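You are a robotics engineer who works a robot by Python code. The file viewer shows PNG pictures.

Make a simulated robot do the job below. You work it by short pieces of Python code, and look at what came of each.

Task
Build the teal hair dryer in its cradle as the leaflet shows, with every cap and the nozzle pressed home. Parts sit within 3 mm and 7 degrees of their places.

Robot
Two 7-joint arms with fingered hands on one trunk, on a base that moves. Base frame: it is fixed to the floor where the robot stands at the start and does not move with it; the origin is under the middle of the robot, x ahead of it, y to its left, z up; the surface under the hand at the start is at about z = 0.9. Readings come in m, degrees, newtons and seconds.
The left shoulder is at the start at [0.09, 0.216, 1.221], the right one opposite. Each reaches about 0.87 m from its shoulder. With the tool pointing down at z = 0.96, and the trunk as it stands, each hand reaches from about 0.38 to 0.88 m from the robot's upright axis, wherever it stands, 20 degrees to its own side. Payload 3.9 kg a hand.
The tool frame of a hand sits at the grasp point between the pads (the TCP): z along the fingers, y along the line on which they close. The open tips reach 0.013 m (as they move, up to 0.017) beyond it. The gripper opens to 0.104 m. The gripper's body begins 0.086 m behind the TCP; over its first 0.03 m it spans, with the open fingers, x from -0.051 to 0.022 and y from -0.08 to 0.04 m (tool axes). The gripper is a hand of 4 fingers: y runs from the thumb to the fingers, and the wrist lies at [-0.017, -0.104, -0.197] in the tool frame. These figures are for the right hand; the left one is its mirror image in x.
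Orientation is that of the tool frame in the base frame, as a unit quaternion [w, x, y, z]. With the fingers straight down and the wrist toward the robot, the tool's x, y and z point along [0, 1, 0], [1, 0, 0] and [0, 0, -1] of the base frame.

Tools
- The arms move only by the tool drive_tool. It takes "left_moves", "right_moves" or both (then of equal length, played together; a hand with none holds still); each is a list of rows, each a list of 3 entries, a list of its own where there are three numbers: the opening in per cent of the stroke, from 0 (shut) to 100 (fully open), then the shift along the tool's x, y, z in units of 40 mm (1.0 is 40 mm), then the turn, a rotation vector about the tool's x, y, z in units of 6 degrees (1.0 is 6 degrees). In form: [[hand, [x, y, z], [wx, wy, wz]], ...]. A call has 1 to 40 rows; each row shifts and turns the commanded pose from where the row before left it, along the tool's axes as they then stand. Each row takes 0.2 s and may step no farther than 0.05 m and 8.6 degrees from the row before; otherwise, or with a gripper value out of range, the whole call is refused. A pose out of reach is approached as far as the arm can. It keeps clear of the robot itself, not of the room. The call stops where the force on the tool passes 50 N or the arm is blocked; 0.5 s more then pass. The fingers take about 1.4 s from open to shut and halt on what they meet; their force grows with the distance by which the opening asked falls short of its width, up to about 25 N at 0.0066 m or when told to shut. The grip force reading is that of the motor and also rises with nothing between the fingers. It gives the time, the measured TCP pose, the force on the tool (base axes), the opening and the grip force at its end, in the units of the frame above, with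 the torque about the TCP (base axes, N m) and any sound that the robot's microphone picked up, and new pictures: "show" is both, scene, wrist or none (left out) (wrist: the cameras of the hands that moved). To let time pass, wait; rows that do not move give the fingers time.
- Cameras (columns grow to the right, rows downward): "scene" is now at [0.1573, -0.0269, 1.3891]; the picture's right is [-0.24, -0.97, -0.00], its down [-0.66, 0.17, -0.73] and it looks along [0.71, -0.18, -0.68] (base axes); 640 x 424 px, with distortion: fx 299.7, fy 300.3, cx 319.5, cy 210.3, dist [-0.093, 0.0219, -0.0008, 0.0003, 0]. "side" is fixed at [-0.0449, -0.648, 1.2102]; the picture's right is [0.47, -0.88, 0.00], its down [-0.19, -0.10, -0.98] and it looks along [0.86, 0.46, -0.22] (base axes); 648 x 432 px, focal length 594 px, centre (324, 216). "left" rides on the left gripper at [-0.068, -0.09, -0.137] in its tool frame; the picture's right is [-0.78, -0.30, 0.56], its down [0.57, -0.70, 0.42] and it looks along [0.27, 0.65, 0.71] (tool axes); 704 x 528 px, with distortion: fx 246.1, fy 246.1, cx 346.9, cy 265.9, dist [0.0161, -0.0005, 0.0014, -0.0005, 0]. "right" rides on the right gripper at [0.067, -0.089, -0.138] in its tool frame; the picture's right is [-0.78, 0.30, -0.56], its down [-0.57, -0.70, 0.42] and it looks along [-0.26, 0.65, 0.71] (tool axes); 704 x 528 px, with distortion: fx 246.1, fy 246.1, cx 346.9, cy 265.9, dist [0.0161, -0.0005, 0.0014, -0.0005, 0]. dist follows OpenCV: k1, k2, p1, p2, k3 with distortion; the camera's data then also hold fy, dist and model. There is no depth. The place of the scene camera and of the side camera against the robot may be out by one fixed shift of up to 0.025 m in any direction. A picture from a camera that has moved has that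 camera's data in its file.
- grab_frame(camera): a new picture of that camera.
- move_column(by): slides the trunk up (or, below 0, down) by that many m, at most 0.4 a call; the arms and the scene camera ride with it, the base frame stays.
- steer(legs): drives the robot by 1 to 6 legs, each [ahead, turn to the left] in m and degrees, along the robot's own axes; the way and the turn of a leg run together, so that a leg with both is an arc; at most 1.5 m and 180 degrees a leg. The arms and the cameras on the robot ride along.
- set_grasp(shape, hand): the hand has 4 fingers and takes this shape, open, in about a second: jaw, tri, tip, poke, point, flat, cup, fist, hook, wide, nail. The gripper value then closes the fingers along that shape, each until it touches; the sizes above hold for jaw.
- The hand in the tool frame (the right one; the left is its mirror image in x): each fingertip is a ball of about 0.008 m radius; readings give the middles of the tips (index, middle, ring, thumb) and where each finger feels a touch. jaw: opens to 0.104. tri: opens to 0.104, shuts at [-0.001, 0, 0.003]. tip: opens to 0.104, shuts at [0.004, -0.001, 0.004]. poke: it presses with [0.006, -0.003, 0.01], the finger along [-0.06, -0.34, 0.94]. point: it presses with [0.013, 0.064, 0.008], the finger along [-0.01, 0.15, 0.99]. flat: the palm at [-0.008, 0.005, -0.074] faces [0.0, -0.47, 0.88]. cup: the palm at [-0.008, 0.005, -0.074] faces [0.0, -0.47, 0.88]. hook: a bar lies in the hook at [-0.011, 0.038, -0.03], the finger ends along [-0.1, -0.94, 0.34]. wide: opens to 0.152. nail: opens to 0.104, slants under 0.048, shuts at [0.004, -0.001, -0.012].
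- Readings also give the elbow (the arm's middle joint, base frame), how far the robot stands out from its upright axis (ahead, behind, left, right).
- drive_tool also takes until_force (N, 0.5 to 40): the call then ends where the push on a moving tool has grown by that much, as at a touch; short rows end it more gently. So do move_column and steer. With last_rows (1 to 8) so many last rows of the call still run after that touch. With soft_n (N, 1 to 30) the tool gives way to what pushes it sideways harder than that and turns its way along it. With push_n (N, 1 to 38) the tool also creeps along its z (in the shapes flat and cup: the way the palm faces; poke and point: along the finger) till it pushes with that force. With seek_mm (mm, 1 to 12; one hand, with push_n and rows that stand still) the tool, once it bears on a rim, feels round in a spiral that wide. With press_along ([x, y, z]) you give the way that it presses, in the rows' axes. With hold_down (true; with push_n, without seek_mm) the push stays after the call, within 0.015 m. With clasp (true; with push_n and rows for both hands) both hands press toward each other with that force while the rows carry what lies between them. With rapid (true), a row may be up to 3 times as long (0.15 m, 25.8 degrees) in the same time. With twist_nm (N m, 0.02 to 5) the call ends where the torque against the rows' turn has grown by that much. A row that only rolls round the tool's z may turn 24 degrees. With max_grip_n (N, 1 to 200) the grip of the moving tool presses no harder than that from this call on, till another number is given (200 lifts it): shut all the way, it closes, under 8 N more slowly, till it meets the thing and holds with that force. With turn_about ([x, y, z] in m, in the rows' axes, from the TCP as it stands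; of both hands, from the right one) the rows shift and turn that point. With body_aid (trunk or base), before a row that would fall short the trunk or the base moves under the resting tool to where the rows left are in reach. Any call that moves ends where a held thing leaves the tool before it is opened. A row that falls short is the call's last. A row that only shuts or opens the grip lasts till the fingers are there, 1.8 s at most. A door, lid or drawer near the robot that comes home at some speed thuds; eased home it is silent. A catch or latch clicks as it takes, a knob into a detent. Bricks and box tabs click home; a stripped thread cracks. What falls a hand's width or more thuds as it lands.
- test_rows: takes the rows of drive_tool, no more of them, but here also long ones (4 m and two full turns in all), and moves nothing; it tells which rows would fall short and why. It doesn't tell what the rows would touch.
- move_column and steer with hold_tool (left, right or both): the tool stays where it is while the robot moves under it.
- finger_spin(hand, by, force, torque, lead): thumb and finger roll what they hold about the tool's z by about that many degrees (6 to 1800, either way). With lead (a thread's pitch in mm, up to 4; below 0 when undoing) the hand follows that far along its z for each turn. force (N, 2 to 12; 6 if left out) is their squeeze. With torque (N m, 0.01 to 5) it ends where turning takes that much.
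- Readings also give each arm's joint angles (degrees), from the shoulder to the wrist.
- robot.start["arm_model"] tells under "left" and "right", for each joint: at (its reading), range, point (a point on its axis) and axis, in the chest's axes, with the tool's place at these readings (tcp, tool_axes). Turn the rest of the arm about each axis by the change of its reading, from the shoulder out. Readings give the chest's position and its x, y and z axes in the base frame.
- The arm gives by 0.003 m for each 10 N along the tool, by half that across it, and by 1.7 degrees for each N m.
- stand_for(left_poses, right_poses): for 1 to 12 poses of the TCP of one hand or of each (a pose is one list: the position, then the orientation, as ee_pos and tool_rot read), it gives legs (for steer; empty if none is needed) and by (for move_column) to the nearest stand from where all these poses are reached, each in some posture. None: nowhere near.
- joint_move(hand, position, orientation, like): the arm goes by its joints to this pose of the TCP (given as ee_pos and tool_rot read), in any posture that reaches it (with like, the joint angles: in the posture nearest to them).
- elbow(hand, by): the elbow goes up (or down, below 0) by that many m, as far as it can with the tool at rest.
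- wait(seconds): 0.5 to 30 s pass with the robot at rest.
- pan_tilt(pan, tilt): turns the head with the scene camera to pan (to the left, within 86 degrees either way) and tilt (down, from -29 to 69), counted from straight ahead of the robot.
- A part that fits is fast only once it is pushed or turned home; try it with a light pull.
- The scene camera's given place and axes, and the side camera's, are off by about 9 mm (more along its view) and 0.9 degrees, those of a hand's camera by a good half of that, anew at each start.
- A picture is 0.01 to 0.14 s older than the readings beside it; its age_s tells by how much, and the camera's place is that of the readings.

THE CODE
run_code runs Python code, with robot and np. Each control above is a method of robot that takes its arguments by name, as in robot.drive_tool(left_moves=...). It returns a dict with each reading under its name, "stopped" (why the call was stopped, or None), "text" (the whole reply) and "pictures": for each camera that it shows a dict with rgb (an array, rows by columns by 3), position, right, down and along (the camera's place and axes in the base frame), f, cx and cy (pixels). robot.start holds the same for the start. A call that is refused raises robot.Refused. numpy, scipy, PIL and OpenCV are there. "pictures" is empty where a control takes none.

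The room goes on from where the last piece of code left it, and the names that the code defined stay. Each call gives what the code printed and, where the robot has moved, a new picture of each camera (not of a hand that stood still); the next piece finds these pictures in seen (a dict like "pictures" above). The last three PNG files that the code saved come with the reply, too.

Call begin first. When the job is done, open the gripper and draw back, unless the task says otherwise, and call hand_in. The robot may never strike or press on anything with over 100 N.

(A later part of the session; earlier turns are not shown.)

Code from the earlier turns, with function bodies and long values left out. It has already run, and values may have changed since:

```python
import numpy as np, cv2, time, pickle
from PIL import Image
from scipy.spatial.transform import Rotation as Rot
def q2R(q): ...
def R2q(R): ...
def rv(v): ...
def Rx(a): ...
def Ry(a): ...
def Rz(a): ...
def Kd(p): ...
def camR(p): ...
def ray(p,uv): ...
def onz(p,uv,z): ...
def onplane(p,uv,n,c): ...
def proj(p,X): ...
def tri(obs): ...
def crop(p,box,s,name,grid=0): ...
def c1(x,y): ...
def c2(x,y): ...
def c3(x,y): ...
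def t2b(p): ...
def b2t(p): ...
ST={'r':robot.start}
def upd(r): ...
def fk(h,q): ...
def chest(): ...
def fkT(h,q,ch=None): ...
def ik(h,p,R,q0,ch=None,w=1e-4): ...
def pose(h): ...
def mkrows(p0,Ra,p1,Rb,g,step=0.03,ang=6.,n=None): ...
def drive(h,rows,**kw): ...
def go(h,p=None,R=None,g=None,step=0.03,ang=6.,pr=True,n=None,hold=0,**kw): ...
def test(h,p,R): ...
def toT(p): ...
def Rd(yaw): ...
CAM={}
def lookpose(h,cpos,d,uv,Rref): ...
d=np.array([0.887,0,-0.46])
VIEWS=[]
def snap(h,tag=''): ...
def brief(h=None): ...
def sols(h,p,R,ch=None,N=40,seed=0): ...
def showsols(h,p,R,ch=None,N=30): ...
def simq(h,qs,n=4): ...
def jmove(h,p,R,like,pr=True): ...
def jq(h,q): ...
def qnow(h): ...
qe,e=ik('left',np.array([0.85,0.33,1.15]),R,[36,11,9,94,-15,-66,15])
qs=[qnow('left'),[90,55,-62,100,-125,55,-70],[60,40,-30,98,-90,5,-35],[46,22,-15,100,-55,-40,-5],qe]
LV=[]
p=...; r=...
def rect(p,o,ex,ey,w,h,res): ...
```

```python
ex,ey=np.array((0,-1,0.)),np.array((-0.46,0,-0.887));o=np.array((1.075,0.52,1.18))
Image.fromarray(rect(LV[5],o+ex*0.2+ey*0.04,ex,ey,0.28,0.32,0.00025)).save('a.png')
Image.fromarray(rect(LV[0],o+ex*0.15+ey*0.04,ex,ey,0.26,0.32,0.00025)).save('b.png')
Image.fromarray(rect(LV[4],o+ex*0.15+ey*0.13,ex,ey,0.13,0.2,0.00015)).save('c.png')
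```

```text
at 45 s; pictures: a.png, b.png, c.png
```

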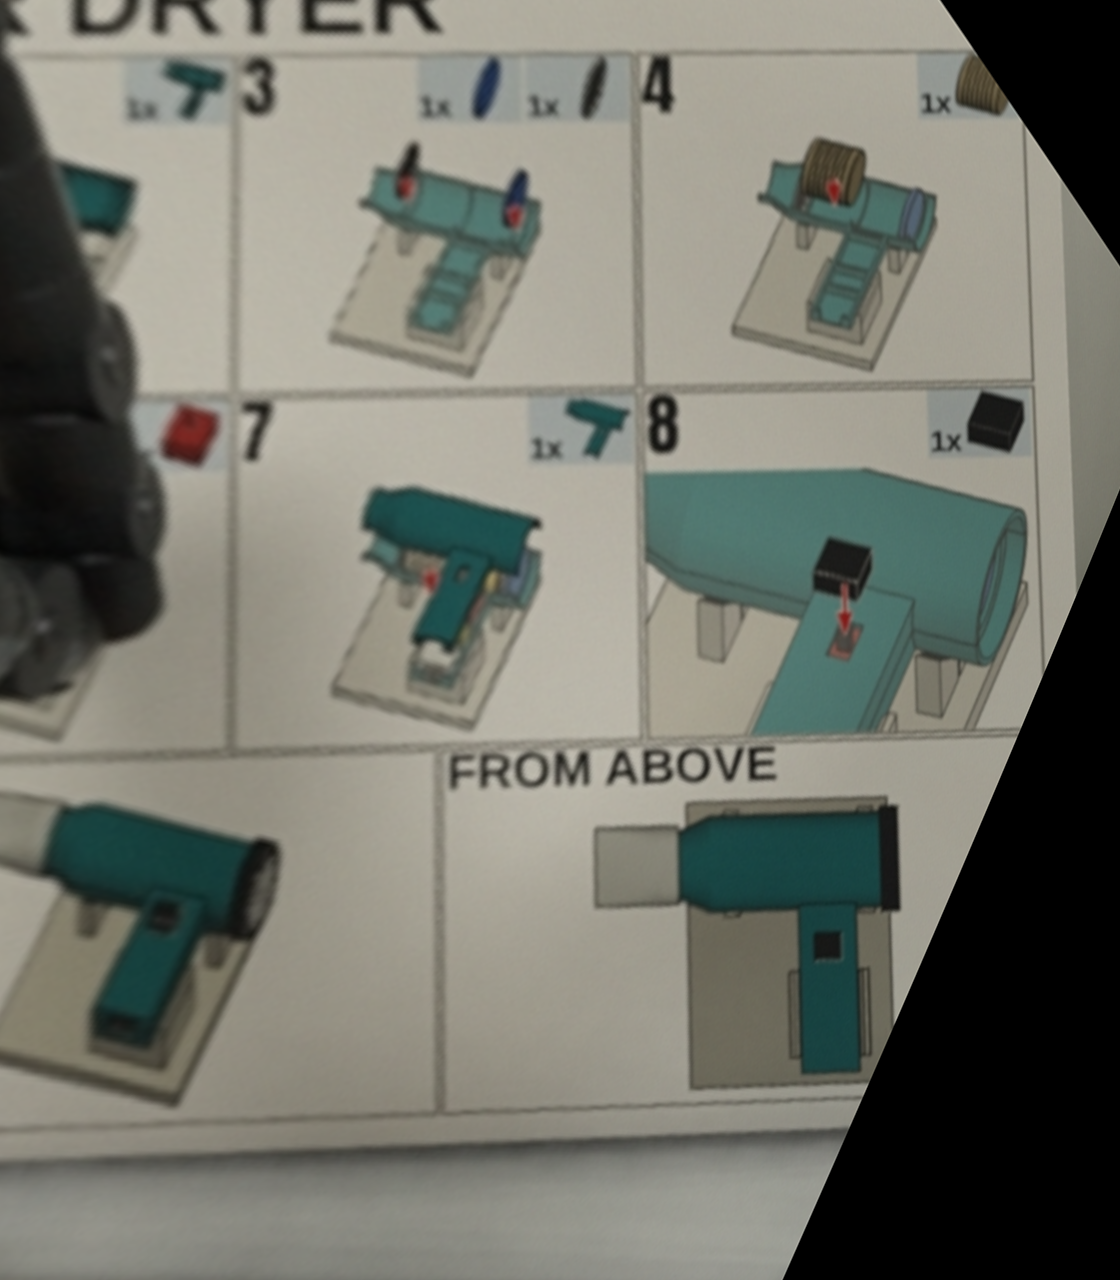

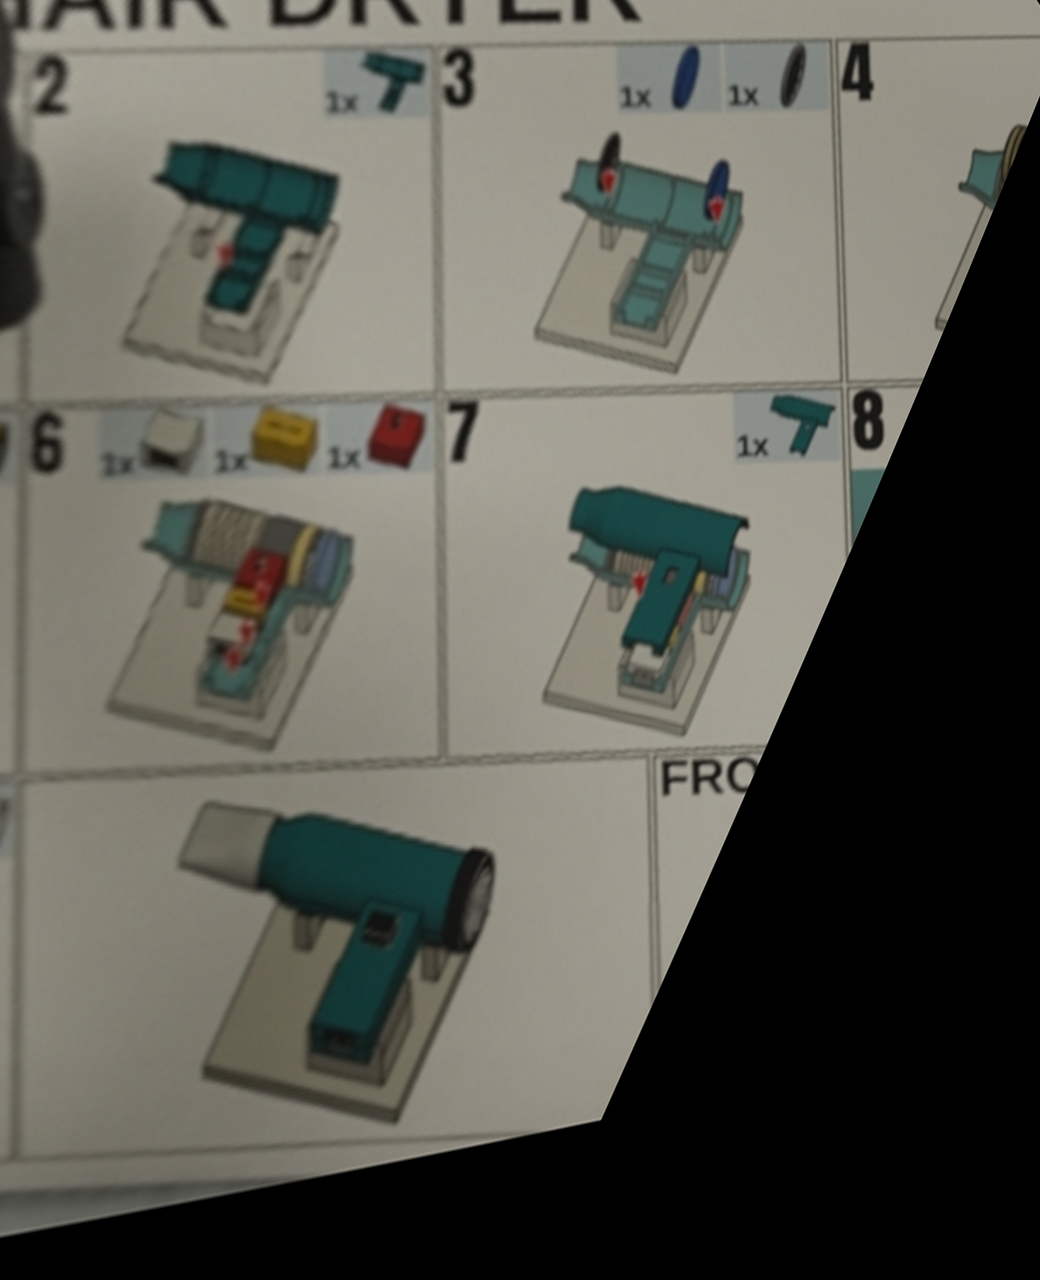

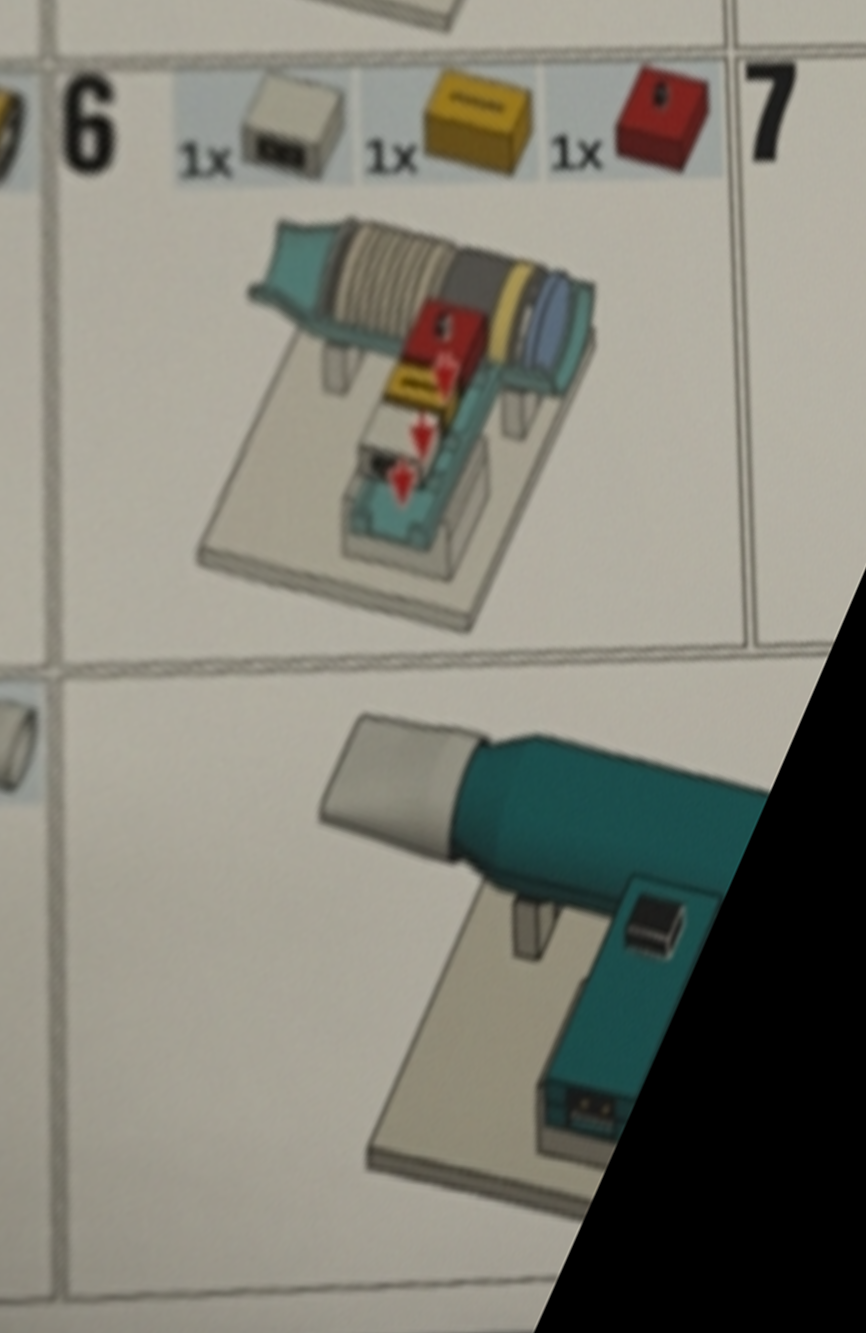

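```python
for v in VIEWS:
    t=v['tR'].T@(v['position']-v['tp']);C=v['tR'].T@camR(v)
    print(t,np.degrees(Rot.from_matrix(C@CAM['left'][1].T).as_rotvec()))
r=ST['r'];a,B,_=fkT('left',qnow('left'));p,R=pose('left');print(a-p,np.degrees(Rot.from_matrix(B@R.T).as_rotvec()))
r=robot.grab_frame(camera='left');print(r.keys());print(r['text'])
for i in range(3):
    r=upd(robot.wait(seconds=0.5));print(r['left_ee_pos'],r['left_tool_rot'],r['left_joint angles'],r['left_contact_force'],robot.grab_frame(camera='left')['pictures']['left']['position'])
```

```text
[-0.0679 -0.0883 -0.1374] [ 0.0426 -0.0555  0.005 ]
[-0.0689 -0.0898 -0.137 ] [-0.066   0.0475  0.0052]
[-0.069  -0.0894 -0.1365] [-0.0471 -0.0045  0.0719]
[-0.067  -0.089  -0.1373] [ 0.0637 -0.1454  0.035 ]
[-0.069  -0.0881 -0.1381] [ 0.0933 -0.0028  0.1559]
[-0.0687 -0.0893 -0.1374] [-0.0354 -0.0792 -0.115 ]
[-0.0686 -0.0885 -0.1368] [-0.0162 -0.0786  0.051 ]
[ 0.0012 -0.0007  0.001 ] [-0.0832 -0.059  -0.0858]
dict_keys(['stopped', 'text', 'taken', 'pictures'])
taken
[0.8321, -0.4547, 1.0612] [0.195, 0.809, 0.526, 0.175] [34.7, 14.4, -33.1, 88.1, -27.7, -75.4, 59.4] [0.8, 0.3, 0.5] [ 0.6697 -0.4669  1.1297]
[0.8322, -0.4547, 1.0611] [0.195, 0.809, 0.526, 0.175] [34.7, 14.4, -33.1, 88.1, -27.7, -75.4, 59.4] [-0.3, 0.4, -0.8] [ 0.6697 -0.4669  1.1296]
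[0.8322, -0.4547, 1.0612] [0.195, 0.809, 0.526, 0.175] [34.7, 14.4, -33.1, 88.1, -27.7, -75.4, 59.4] [0.2, -0.1, -0.1] [ 0.6697 -0.467   1.1296]
at 47 s; pictures: scene, side
```

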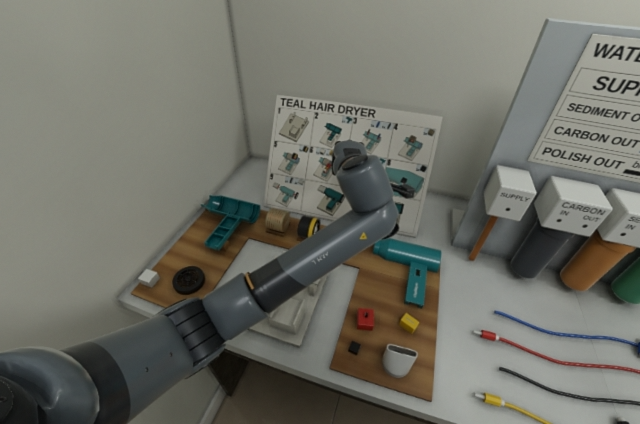

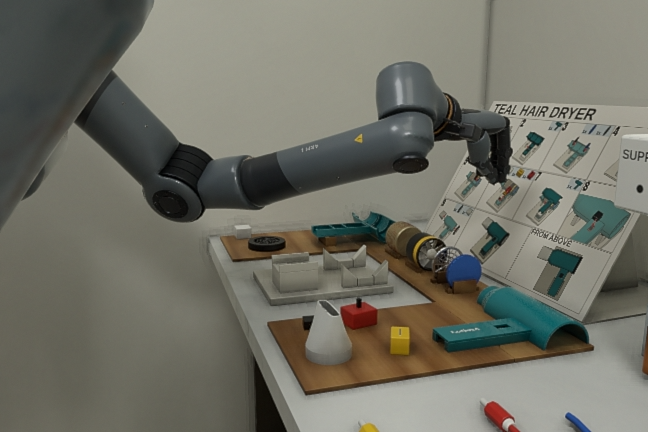

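```python
def safe(r):
    return not r['stopped'] and b2t(r['left_elbow'])[1]<0.545
go('left',[0.85,0.25,1.08],Rd(0))
for p,yaw in [((0.84,0.22,1.03),0),((0.72,0.2,1.03),0),((0.80,0.36,1.03),0),((0.88,0.38,1.03),0),((0.88,0.52,1.03),0),((0.76,0.53,1.03),0),((0.70,0.50,1.03),20),((0.78,0.42,1.05),35),((0.76,0.32,1.03),-35),((0.78,0.25,1.03),-65)]:
    r=go('left',p,Rd(yaw));snap('left','cal')
    if not safe(r): break
Image.fromarray(np.vstack([np.hstack([VIEWS[i]['rgb'],VIEWS[i+1]['rgb']]) for i in (-10,-8)])).save('a.png')
Image.fromarray(np.vstack([np.hstack([VIEWS[i]['rgb'],VIEWS[i+1]['rgb']]) for i in (-6,-4)])).save('b.png')
```

```text
left p [0.8493 0.2483 1.0815] y [ 1.    -0.006  0.003] z [ 0.003  0.001 -1.   ] F [0.1 0.2 0.8] M [ 0.04 -0.01 -0.01] w 0.0 g 25.2 elb [0.49 0.37 1.07] q [ 37  15 -17 102  11 -97  28]
left p [0.8403 0.218  1.0306] y [1.    0.003 0.   ] z [ 0.  0. -1.] F [ 0.3 -0.6  0.8] M [-0.03 -0.04 -0.02] w 0.0 g 24.7 elb [0.47 0.36 1.05] q [ 32  12 -22 101   6 -92  32]
left p [0.7193 0.2019 1.0294] y [1.    0.003 0.005] z [ 0.005  0.002 -1.   ] F [-0.3  0.  -0.3] M [0.   0.   0.01] w 0.0 g 24.5 elb [0.39 0.37 1.01] q [  17   13  -31  125   -2 -102   36]
left p [0.8009 0.3582 1.0314] y [ 1.     0.    -0.005] z [-0.005 -0.002 -1.   ] F [0.3 0.1 0.2] M [-0.03  0.01  0.  ] w 0.0 g 25.4 elb [0.41 0.42 1.03] q [ 21  22  -8 113  16 -93  20]
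left p [0.8802 0.3812 1.0286] y [ 1.     0.    -0.004] z [-0.004 -0.    -1.   ] F [ 0.1  0.2 -1.2] M [0.01 0.06 0.01] w 0.0 g 24.6 elb [0.47 0.42 1.07] q [ 32  24  -7  93  20 -85  16]
left p [0.882  0.5205 1.0311] y [ 1.    -0.002  0.005] z [ 0.005  0.002 -1.   ] F [-0.3  1.5 -1.1] M [-0.01 -0.05  0.  ] w 0.0 g 24.4 elb [0.46 0.47 1.09] q [ 32  33   4  83  31 -80   2]
left p [0.7598 0.5317 1.0286] y [ 1.    -0.002  0.002] z [ 0.002 -0.001 -1.   ] F [-0.3 -0.1  0.3] M [ 0.    0.01 -0.02] w 0.0 g 25.9 elb [0.36 0.48 1.04] q [ 11  32  14 111  34 -89   3]
left p [0.6993 0.4984 1.0309] y [ 0.939  0.343 -0.004] z [-0.003 -0.003 -1.   ] F [ 0.6 -0.4 -0.9] M [ 0.02  0.04 -0.01] w 0.0 g 25.1 elb [0.32 0.46 1.02] q [  2  26   9 128  15 -96  24]
left p [0.7789 0.4201 1.0497] y [0.822 0.57  0.001] z [-0.002  0.004 -1.   ] F [-0.  -0.6 -0.2] M [-0.01  0.01 -0.01] w 0.0 g 24.8 elb [0.42 0.42 1.03] q [  21   22   -7  113   -2 -104   44]
left p [0.7601 0.3191 1.0297] y [ 0.823 -0.567  0.   ] z [ 0.001  0.002 -1.   ] F [-0.3  0.4  0.1] M [0.01 0.01 0.  ] w 0.0 g 24.7 elb [0.4  0.45 1.04] q [ 17  27  -5 119  42 -92  -6]
left p [0.7799 0.2496 1.0289] y [ 0.419 -0.908  0.   ] z [ 0.  0. -1.] F [-0.1  0.3 -0.1] M [-0.02 -0.01  0.  ] w 0.0 g 25.5 elb [0.45 0.43 1.06] q [ 30  26 -11 107  59 -94 -28]
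at 64 s; pictures: scene, left, side, a.png, b.png
```

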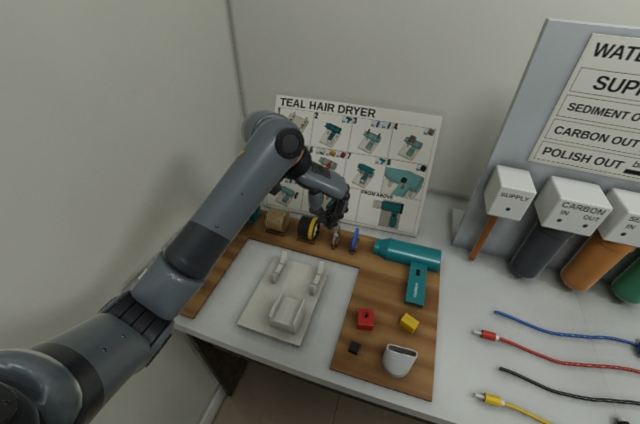

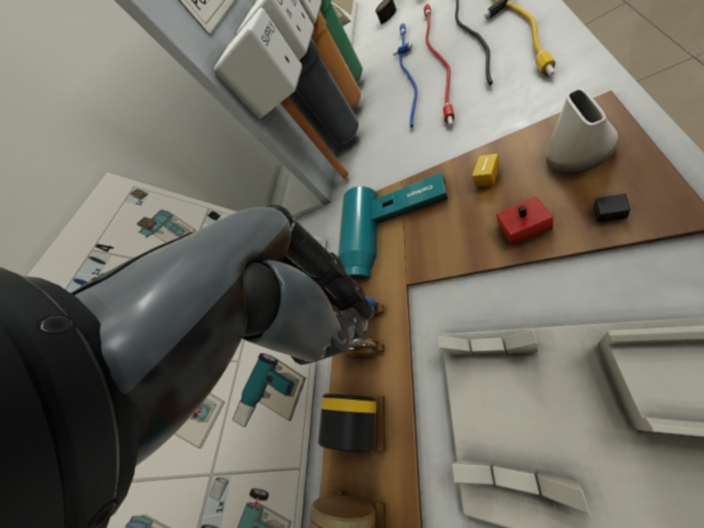

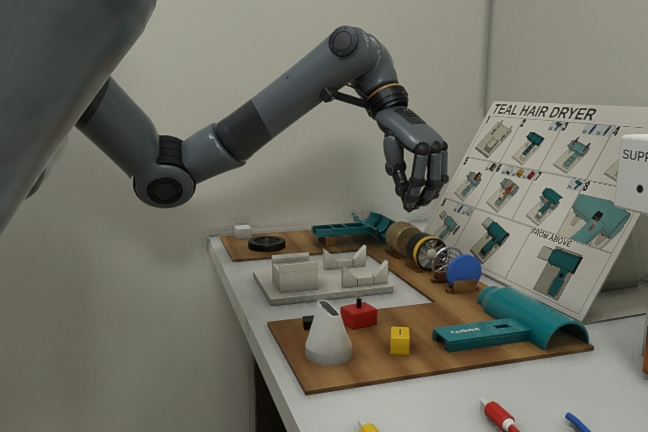

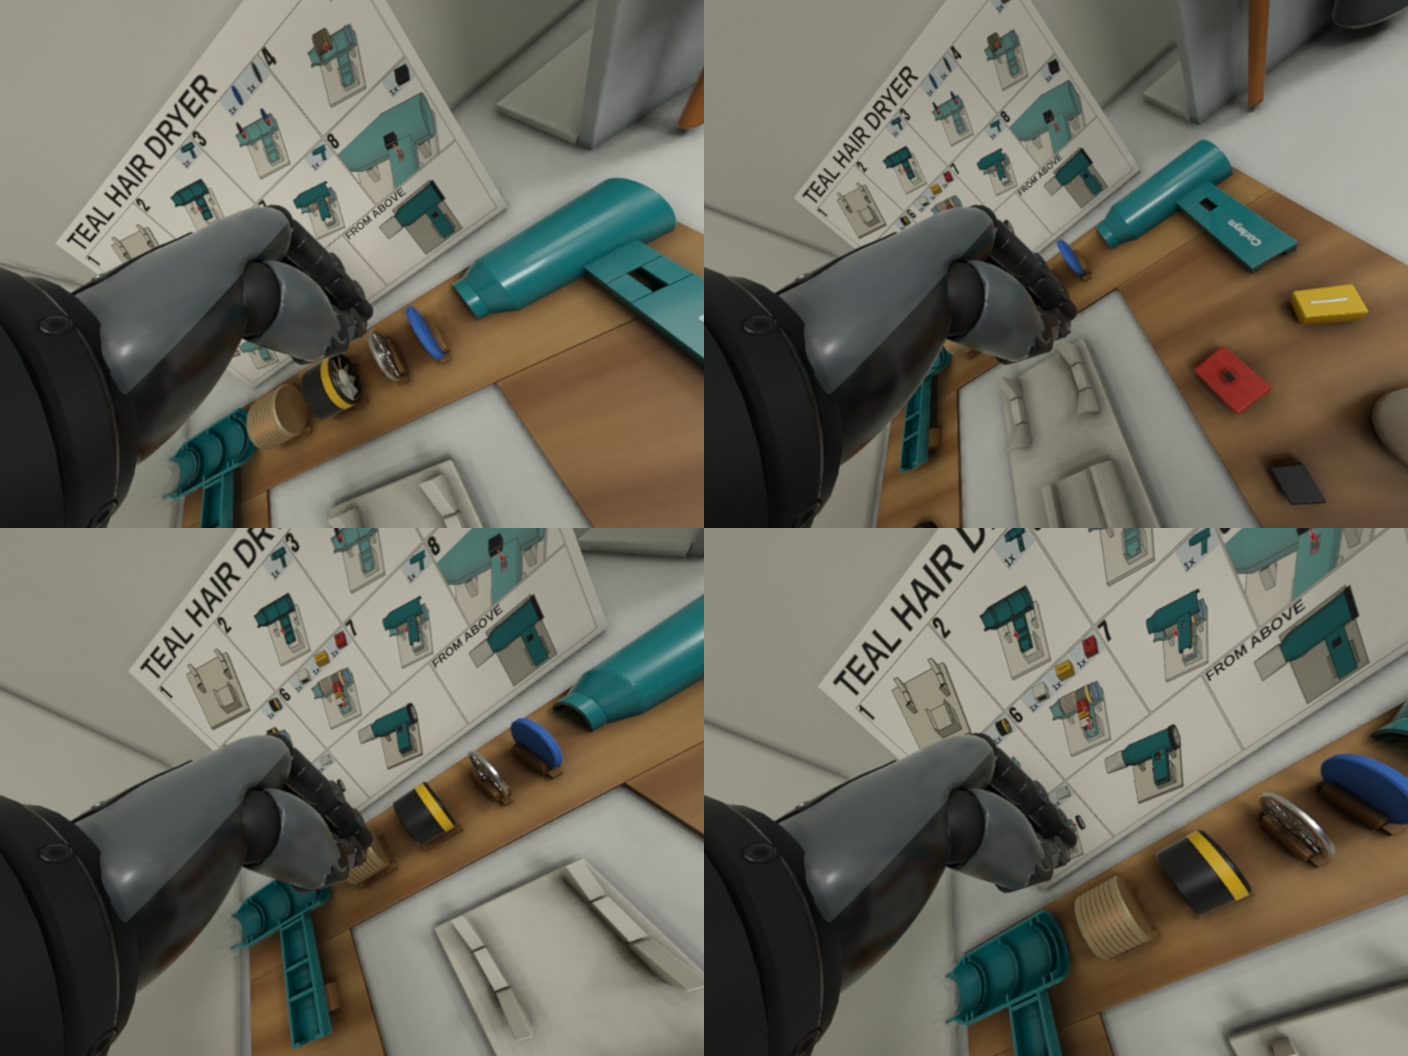

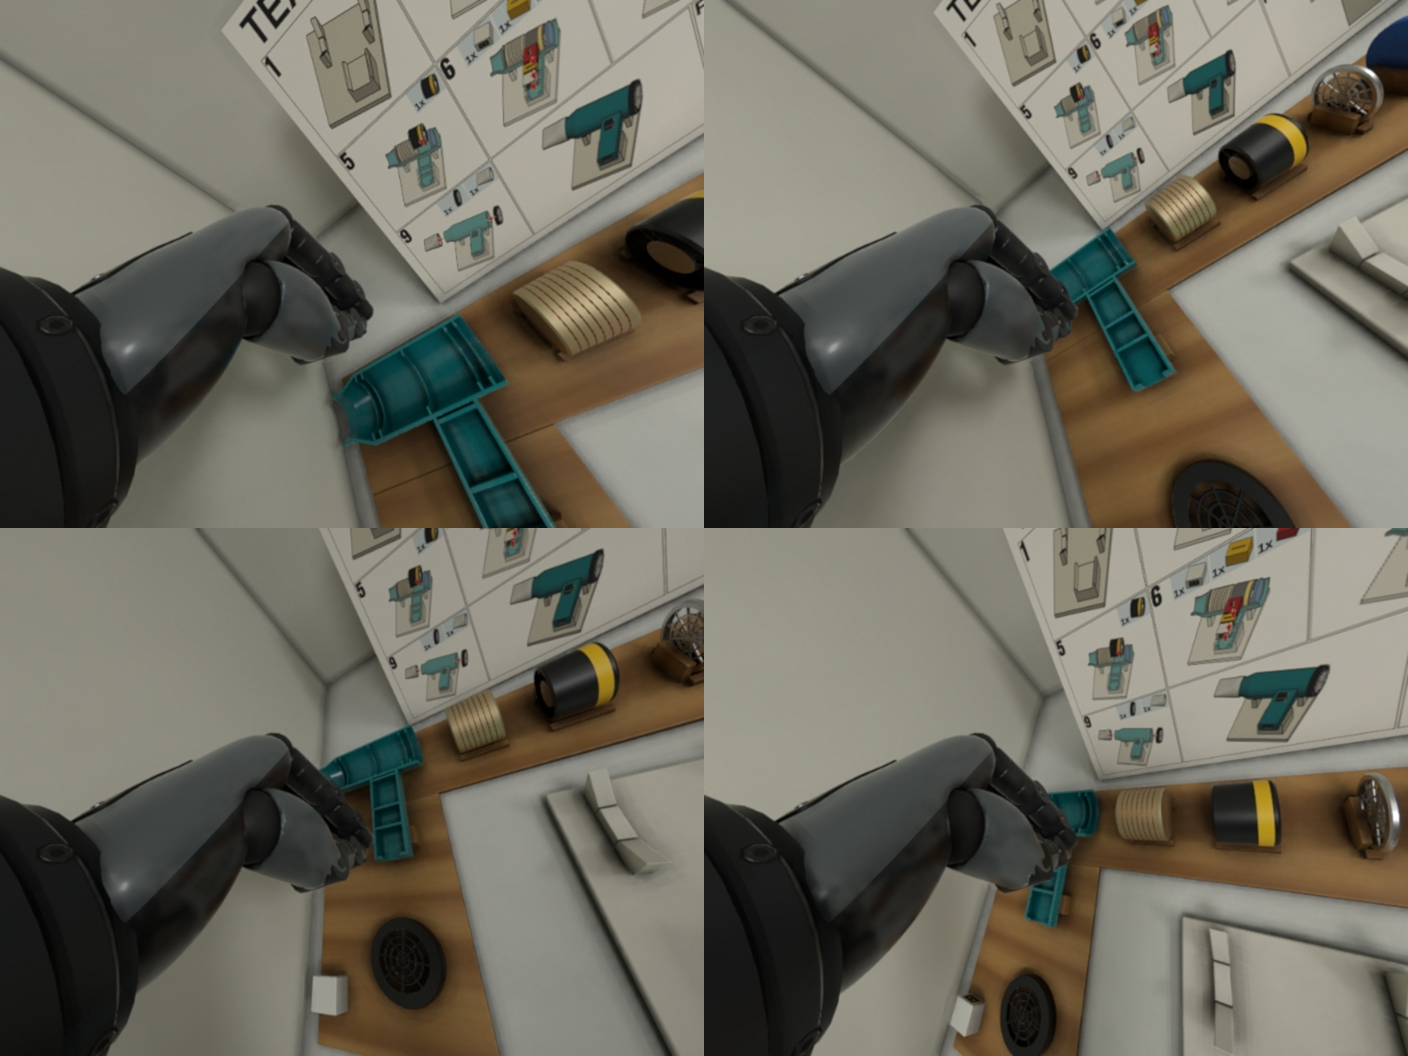

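```python
go('left',[0.74,0.5,1.12],Rd(0))
go('right',[0.68,-0.15,1.15],Rd(0),g=0)
for p,yaw in [((0.72,0.0,1.05),0),((0.80,0.06,1.04),0),((0.82,0.16,1.04),0),((0.72,0.2,1.04),30),((0.76,0.25,1.04),60),((0.72,0.25,1.04),90),((0.66,0.14,1.04),90),((0.78,0.13,1.04),75),((0.74,0.08,1.06),-25)]:
    r=go('right',p,Rd(yaw));snap('right','cal')
    if r['stopped']: break
Image.fromarray(np.vstack([np.hstack([VIEWS[i]['rgb'],VIEWS[i+1]['rgb']]) for i in (-9,-7)])).save('a.png')
Image.fromarray(np.vstack([np.hstack([VIEWS[i]['rgb'],VIEWS[i+1]['rgb']]) for i in (-5,-3)])).save('b.png')
```

```text
left p [0.7414 0.5008 1.1232] y [1.    0.003 0.002] z [ 0.002 -0.01  -1.   ] F [ 0.2  0.5 -0.1] M [-0.04 -0.04  0.01] w 0.0 g 25.3 elb [0.39 0.5  1.07] q [  18   37   15  120   39 -103   11]
right p [ 0.6804 -0.15    1.1494] y [1.    0.005 0.003] z [ 0.003  0.001 -1.   ] F [0.4 0.2 0.5] M [ 0.01 -0.01  0.04] w 0.0342 g 0.0 elb [ 0.31 -0.39  1.36] q [-27 107  33 143  71 -60  65]
right p [ 0.7165 -0.0031  1.0506] y [ 1.    -0.002 -0.004] z [-0.004 -0.    -1.   ] F [ 0.3 -0.3 -0.1] M [-0.01  0.   -0.03] w 0.0 g 25.0 elb [ 0.46 -0.29  1.41] q [-66 147  58 131  52 -53 103]
right p [ 0.717  -0.0031  1.0503] y [ 1.    -0.002 -0.007] z [-0.007 -0.001 -1.   ] F [-0.   1.3  0.5] M [0.   0.   0.03] w 0.0 g 25.7 elb [ 0.46 -0.29  1.41] q [-66 147  58 131  52 -52 103]
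  >> None ['right hand out of reach, approached as far as the arm can: row 1 (row 1: joint 1, 2 at its end (1 is at the shoulder); short by 0.029 m and 0.0 degrees)']
right p [ 0.717  -0.0031  1.0503] y [ 1.    -0.002 -0.007] z [-0.007 -0.001 -1.   ] F [0.4 0.3 0.1] M [ 0.01 -0.01  0.02] w 0.0 g 24.9 elb [ 0.46 -0.29  1.41] q [-66 147  58 131  52 -52 103]
  >> None ['right hand out of reach, approached as far as the arm can: row 1 (row 1: joint 1, 2 at its end (1 is at the shoulder); short by 0.026 m and 0.0 degrees)']
right p [0.7159 0.0001 1.0496] y [ 1.     0.003 -0.004] z [-0.004  0.006 -1.   ] F [-0.3  0.5  0.1] M [-0.02  0.04  0.02] w 0.0 g 24.9 elb [ 0.46 -0.29  1.41] q [-66 147  58 131  52 -52 103]
  >> None ['right hand out of reach, approached as far as the arm can: row 1 (row 1: joint 1, 2 at its end (1 is at the shoulder); short by 0.028 m and 4.0 degrees)']
right p [0.7168 0.0034 1.0514] y [ 1.     0.023 -0.002] z [-0.002  0.005 -1.   ] F [ 0.2 -0.4 -0.6] M [ 0.01 -0.02  0.02] w 0.0 g 24.7 elb [ 0.46 -0.29  1.41] q [-66 147  58 131  52 -52 102]
  >> None ['right hand out of reach, approached as far as the arm can: row 1 (row 1: joint 1, 2 at its end (1 is at the shoulder); short by 0.024 m and 5.0 degrees)']
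right p [0.7158 0.0081 1.0522] y [ 0.997  0.071 -0.004] z [-0.005  0.015 -1.   ] F [ 0.1 -0.2 -0.5] M [-0.01  0.01  0.01] w 0.0 g 25.1 elb [ 0.46 -0.29  1.41] q [-66 147  58 131  52 -50 100]
  >> None ['right hand out of reach, approached as far as the arm can: row 1 (row 1: joint 1, 2 at its end (1 is at the shoulder); short by 0.01 m and 3.0 degrees)']
right p [0.7013 0.0421 1.0479] y [0.89  0.456 0.008] z [ 0.004  0.01  -1.   ] F [ 0.1 -0.5  0.1] M [ 0.01  0.08 -0.02] w 0.0 g 25.2 elb [ 0.46 -0.29  1.41] q [-66 147  57 130  50 -35  82]
  >> None ['right hand out of reach, approached as far as the arm can: row 5 (row 5: joint 1, 2 at its end (1 is at the shoulder); short by 0.011 m and 6.0 degrees)']
right p [0.7025 0.0424 1.0469] y [0.882 0.47  0.008] z [ 0.004  0.01  -1.   ] F [-0.2 -0.7  0.4] M [-0.03  0.   -0.01] w 0.0 g 24.8 elb [ 0.46 -0.29  1.41] q [-66 147  57 130  50 -34  81]
  >> None ['right hand out of reach, approached as far as the arm can: row 1 (row 1: joint 1, 2 at its end (1 is at the shoulder); short by 0.014 m and 5.0 degrees)']
right p [0.7025 0.0419 1.0494] y [0.891 0.454 0.006] z [ 0.002  0.01  -1.   ] F [-0.8  0.4 -0.2] M [0.01 0.03 0.01] w 0.0 g 25.0 elb [ 0.46 -0.29  1.41] q [-66 147  57 130  50 -35  82]
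  >> None ['right hand out of reach, approached as far as the arm can: row 1 (row 1: joint 1, 2 at its end (1 is at the shoulder); short by 0.005 m and 5.0 degrees)']
at 85 s; pictures: scene, right, left, side, a.png, b.png
```

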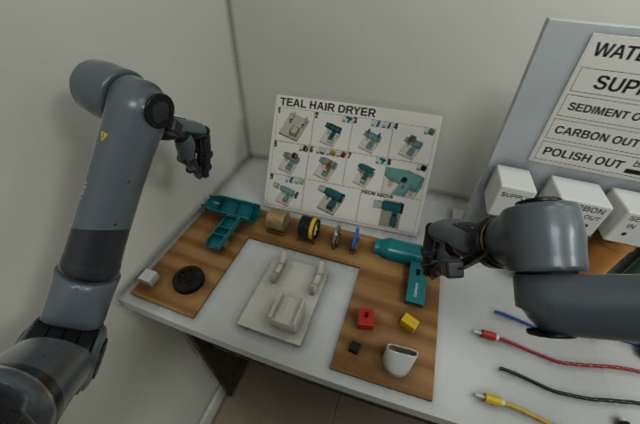

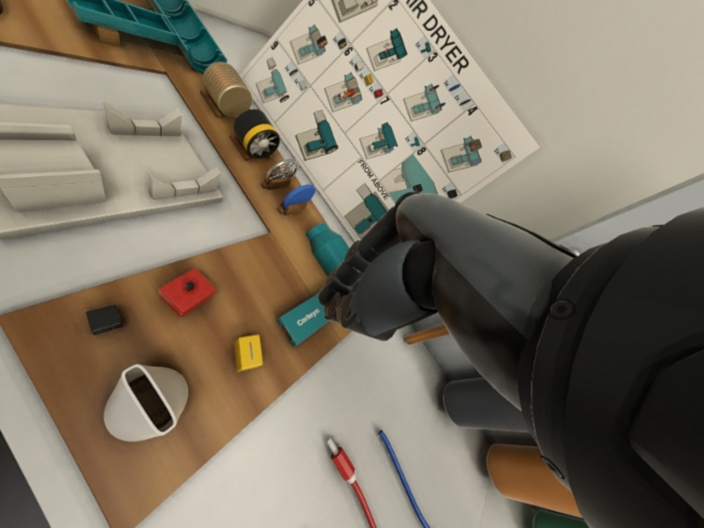

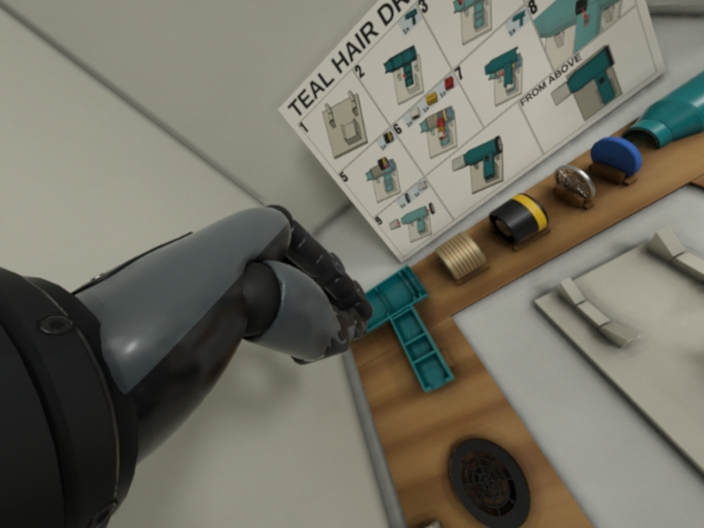

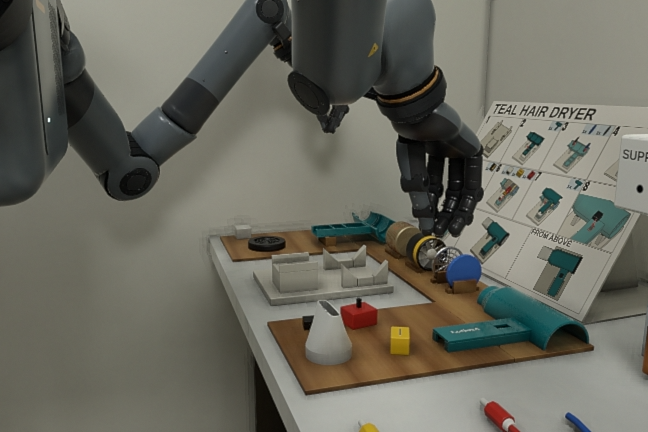

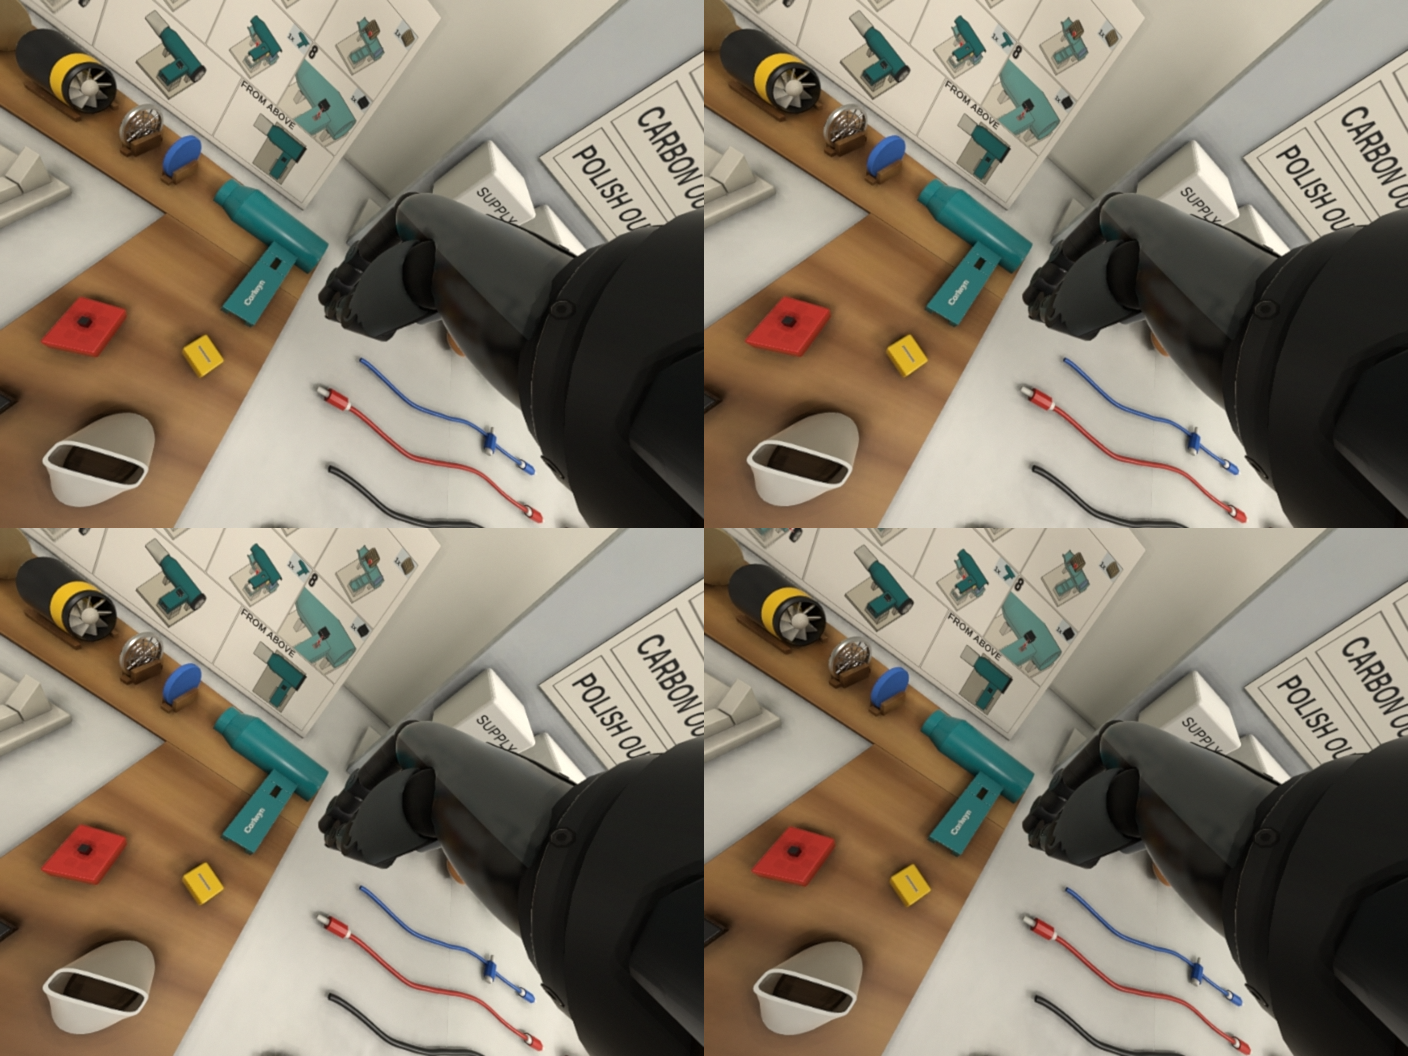

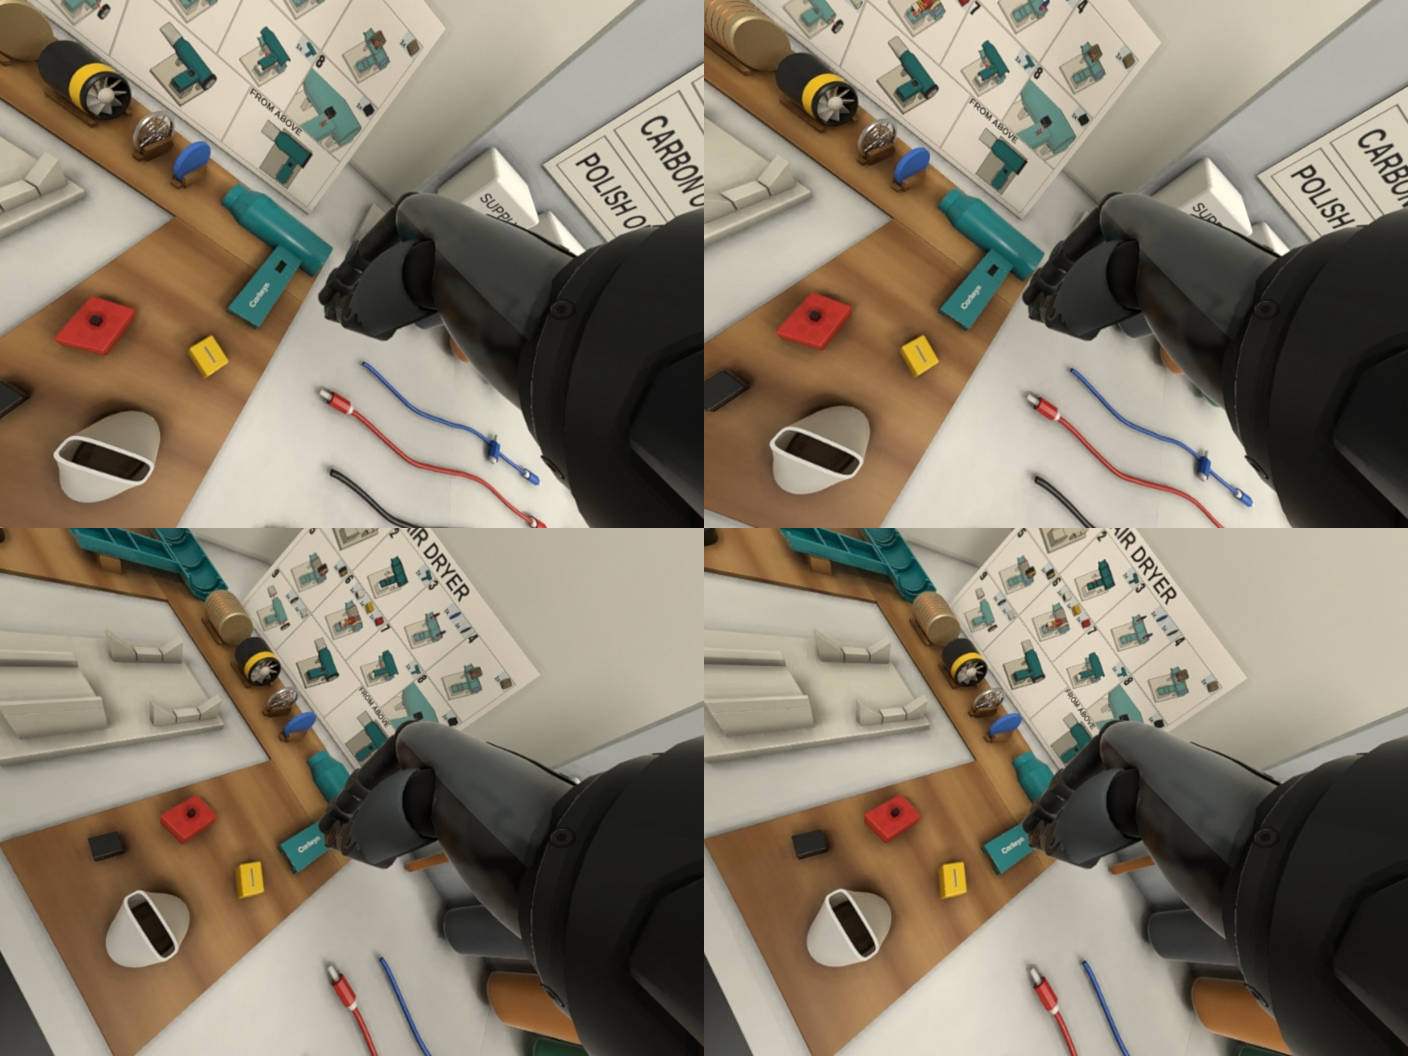

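```python
def short(r): return bool(r['stopped']) or 'out of reach' in r['text']
go('right',[0.68,-0.15,1.15],Rd(0))
for i in range(3):
    r=upd(robot.elbow(hand='right',by=-0.12));brief('right')
```

```text
right p [ 0.6787 -0.152   1.1517] y [1.    0.003 0.001] z [ 0.001  0.002 -1.   ] F [-0.4  0.4 -0.4] M [-0.01  0.05 -0.01] w 0.0 g 25.2 elb [ 0.3  -0.39  1.36] q [-40 107  47 142  72 -61  64]
right p [ 0.6787 -0.1524  1.1514] y [1.    0.003 0.001] z [ 0.001  0.002 -1.   ] F [-0.1  0.1 -0.5] M [-0.01 -0.01  0.02] w 0.0 g 23.9 elb [ 0.3  -0.4   1.35] q [-15 104  23 144  72 -64  64]
  >> None ['right hand out of reach, approached as far as the arm can: row 1']
right p [ 0.6787 -0.1522  1.1516] y [1.    0.003 0.   ] z [ 0.  0. -1.] F [-0.4 -0.2  0. ] M [0.04 0.01 0.  ] w 0.0 g 24.8 elb [ 0.3  -0.4   1.35] q [-16 104  23 144  72 -64  64]
  >> None ['right hand out of reach, approached as far as the arm can: row 1']
right p [ 0.6786 -0.1523  1.1516] y [1.    0.003 0.   ] z [ 0.  0. -1.] F [ 0.1 -0.2  0.7] M [ 0.03 -0.03 -0.01] w 0.0 g 25.1 elb [ 0.3  -0.4   1.35] q [-16 104  23 144  72 -64  64]
  >> None ['right hand out of reach, approached as far as the arm can: row 1']
at 93 s; pictures: scene, right, side
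```

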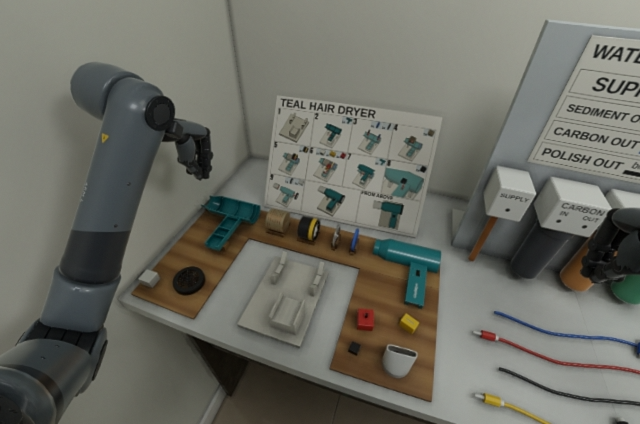

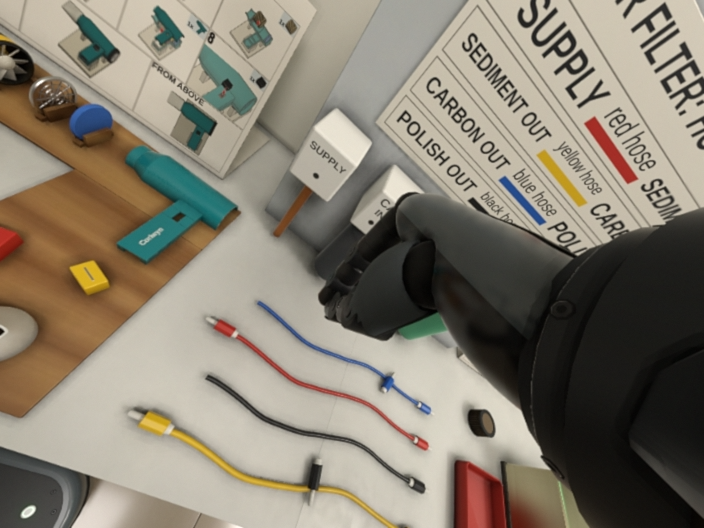

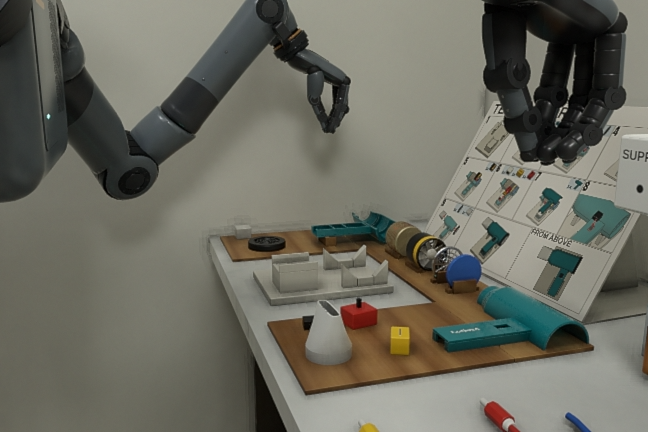

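```python
pB=np.array([0.75,-0.10,1.13])
showsols('right',pB,Rd(0))
qb,e=ik('right',pB,Rd(0),[25,50,-15,120,40,-90,40]);print(qb,e)
simq('right',[qnow('right'),qb],6)
```

```text
[  27   21   -8  128   17 -113   27] [ 0.45 -0.2   1.05] 2
    [  27   21   -8  128   17 -113   27] [ 0.45 -0.2   1.05] 2
    [  28   42  -15  131   35 -104   44] [ 0.45 -0.29  1.1 ] 11
    [ 29  54 -19 132  43 -98  51] [ 0.44 -0.33  1.14] 12
    [  34   62  -11  116 -125   91 -142] [ 0.44 -0.35  1.19] 24
    [  36   67  -15  115 -121   87 -140] [ 0.44 -0.36  1.21] 28
    [  59   86  -47  116 -108   70 -131] [ 0.42 -0.38  1.32] 28
    [ 60  89 -57 136  61 -69  70] [ 0.41 -0.38  1.32] 8
    [  87   91  -79  116 -103   61 -128] [ 0.42 -0.37  1.37] 28
    [-64 128  64 128  68 -53  75] [ 0.39 -0.35  1.4 ] 2
    [ 113   90 -108  116 -100   53 -126] [ 0.41 -0.35  1.41] 28
    [ 131   86 -130  115  -96   46 -125] [ 0.41 -0.34  1.45] 17
[  28.3381   49.1688  -16.8278  131.273    39.3699 -100.6635   48.1846] 1.0790999049224098e-05
tcp [ 0.7  -0.18  1.16] elb [ 0.31 -0.41  1.3 ] wr [ 0.58 -0.19  1.35] cam [ 0.61 -0.11  1.29]
tcp [ 0.71 -0.2   1.16] elb [ 0.32 -0.41  1.26] wr [ 0.59 -0.21  1.35] cam [ 0.62 -0.12  1.29]
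tcp [ 0.72 -0.2   1.15] elb [ 0.34 -0.4   1.21] wr [ 0.6  -0.21  1.34] cam [ 0.63 -0.12  1.28]
tcp [ 0.73 -0.18  1.14] elb [ 0.37 -0.38  1.17] wr [ 0.62 -0.19  1.33] cam [ 0.65 -0.11  1.27]
tcp [ 0.74 -0.15  1.13] elb [ 0.4  -0.35  1.14] wr [ 0.63 -0.16  1.32] cam [ 0.66 -0.08  1.27]
tcp [ 0.75 -0.1   1.13] elb [ 0.44 -0.32  1.12] wr [ 0.65 -0.12  1.33] cam [ 0.66 -0.03  1.27]
at 93 s; pictures: none, as the robot has not moved
```

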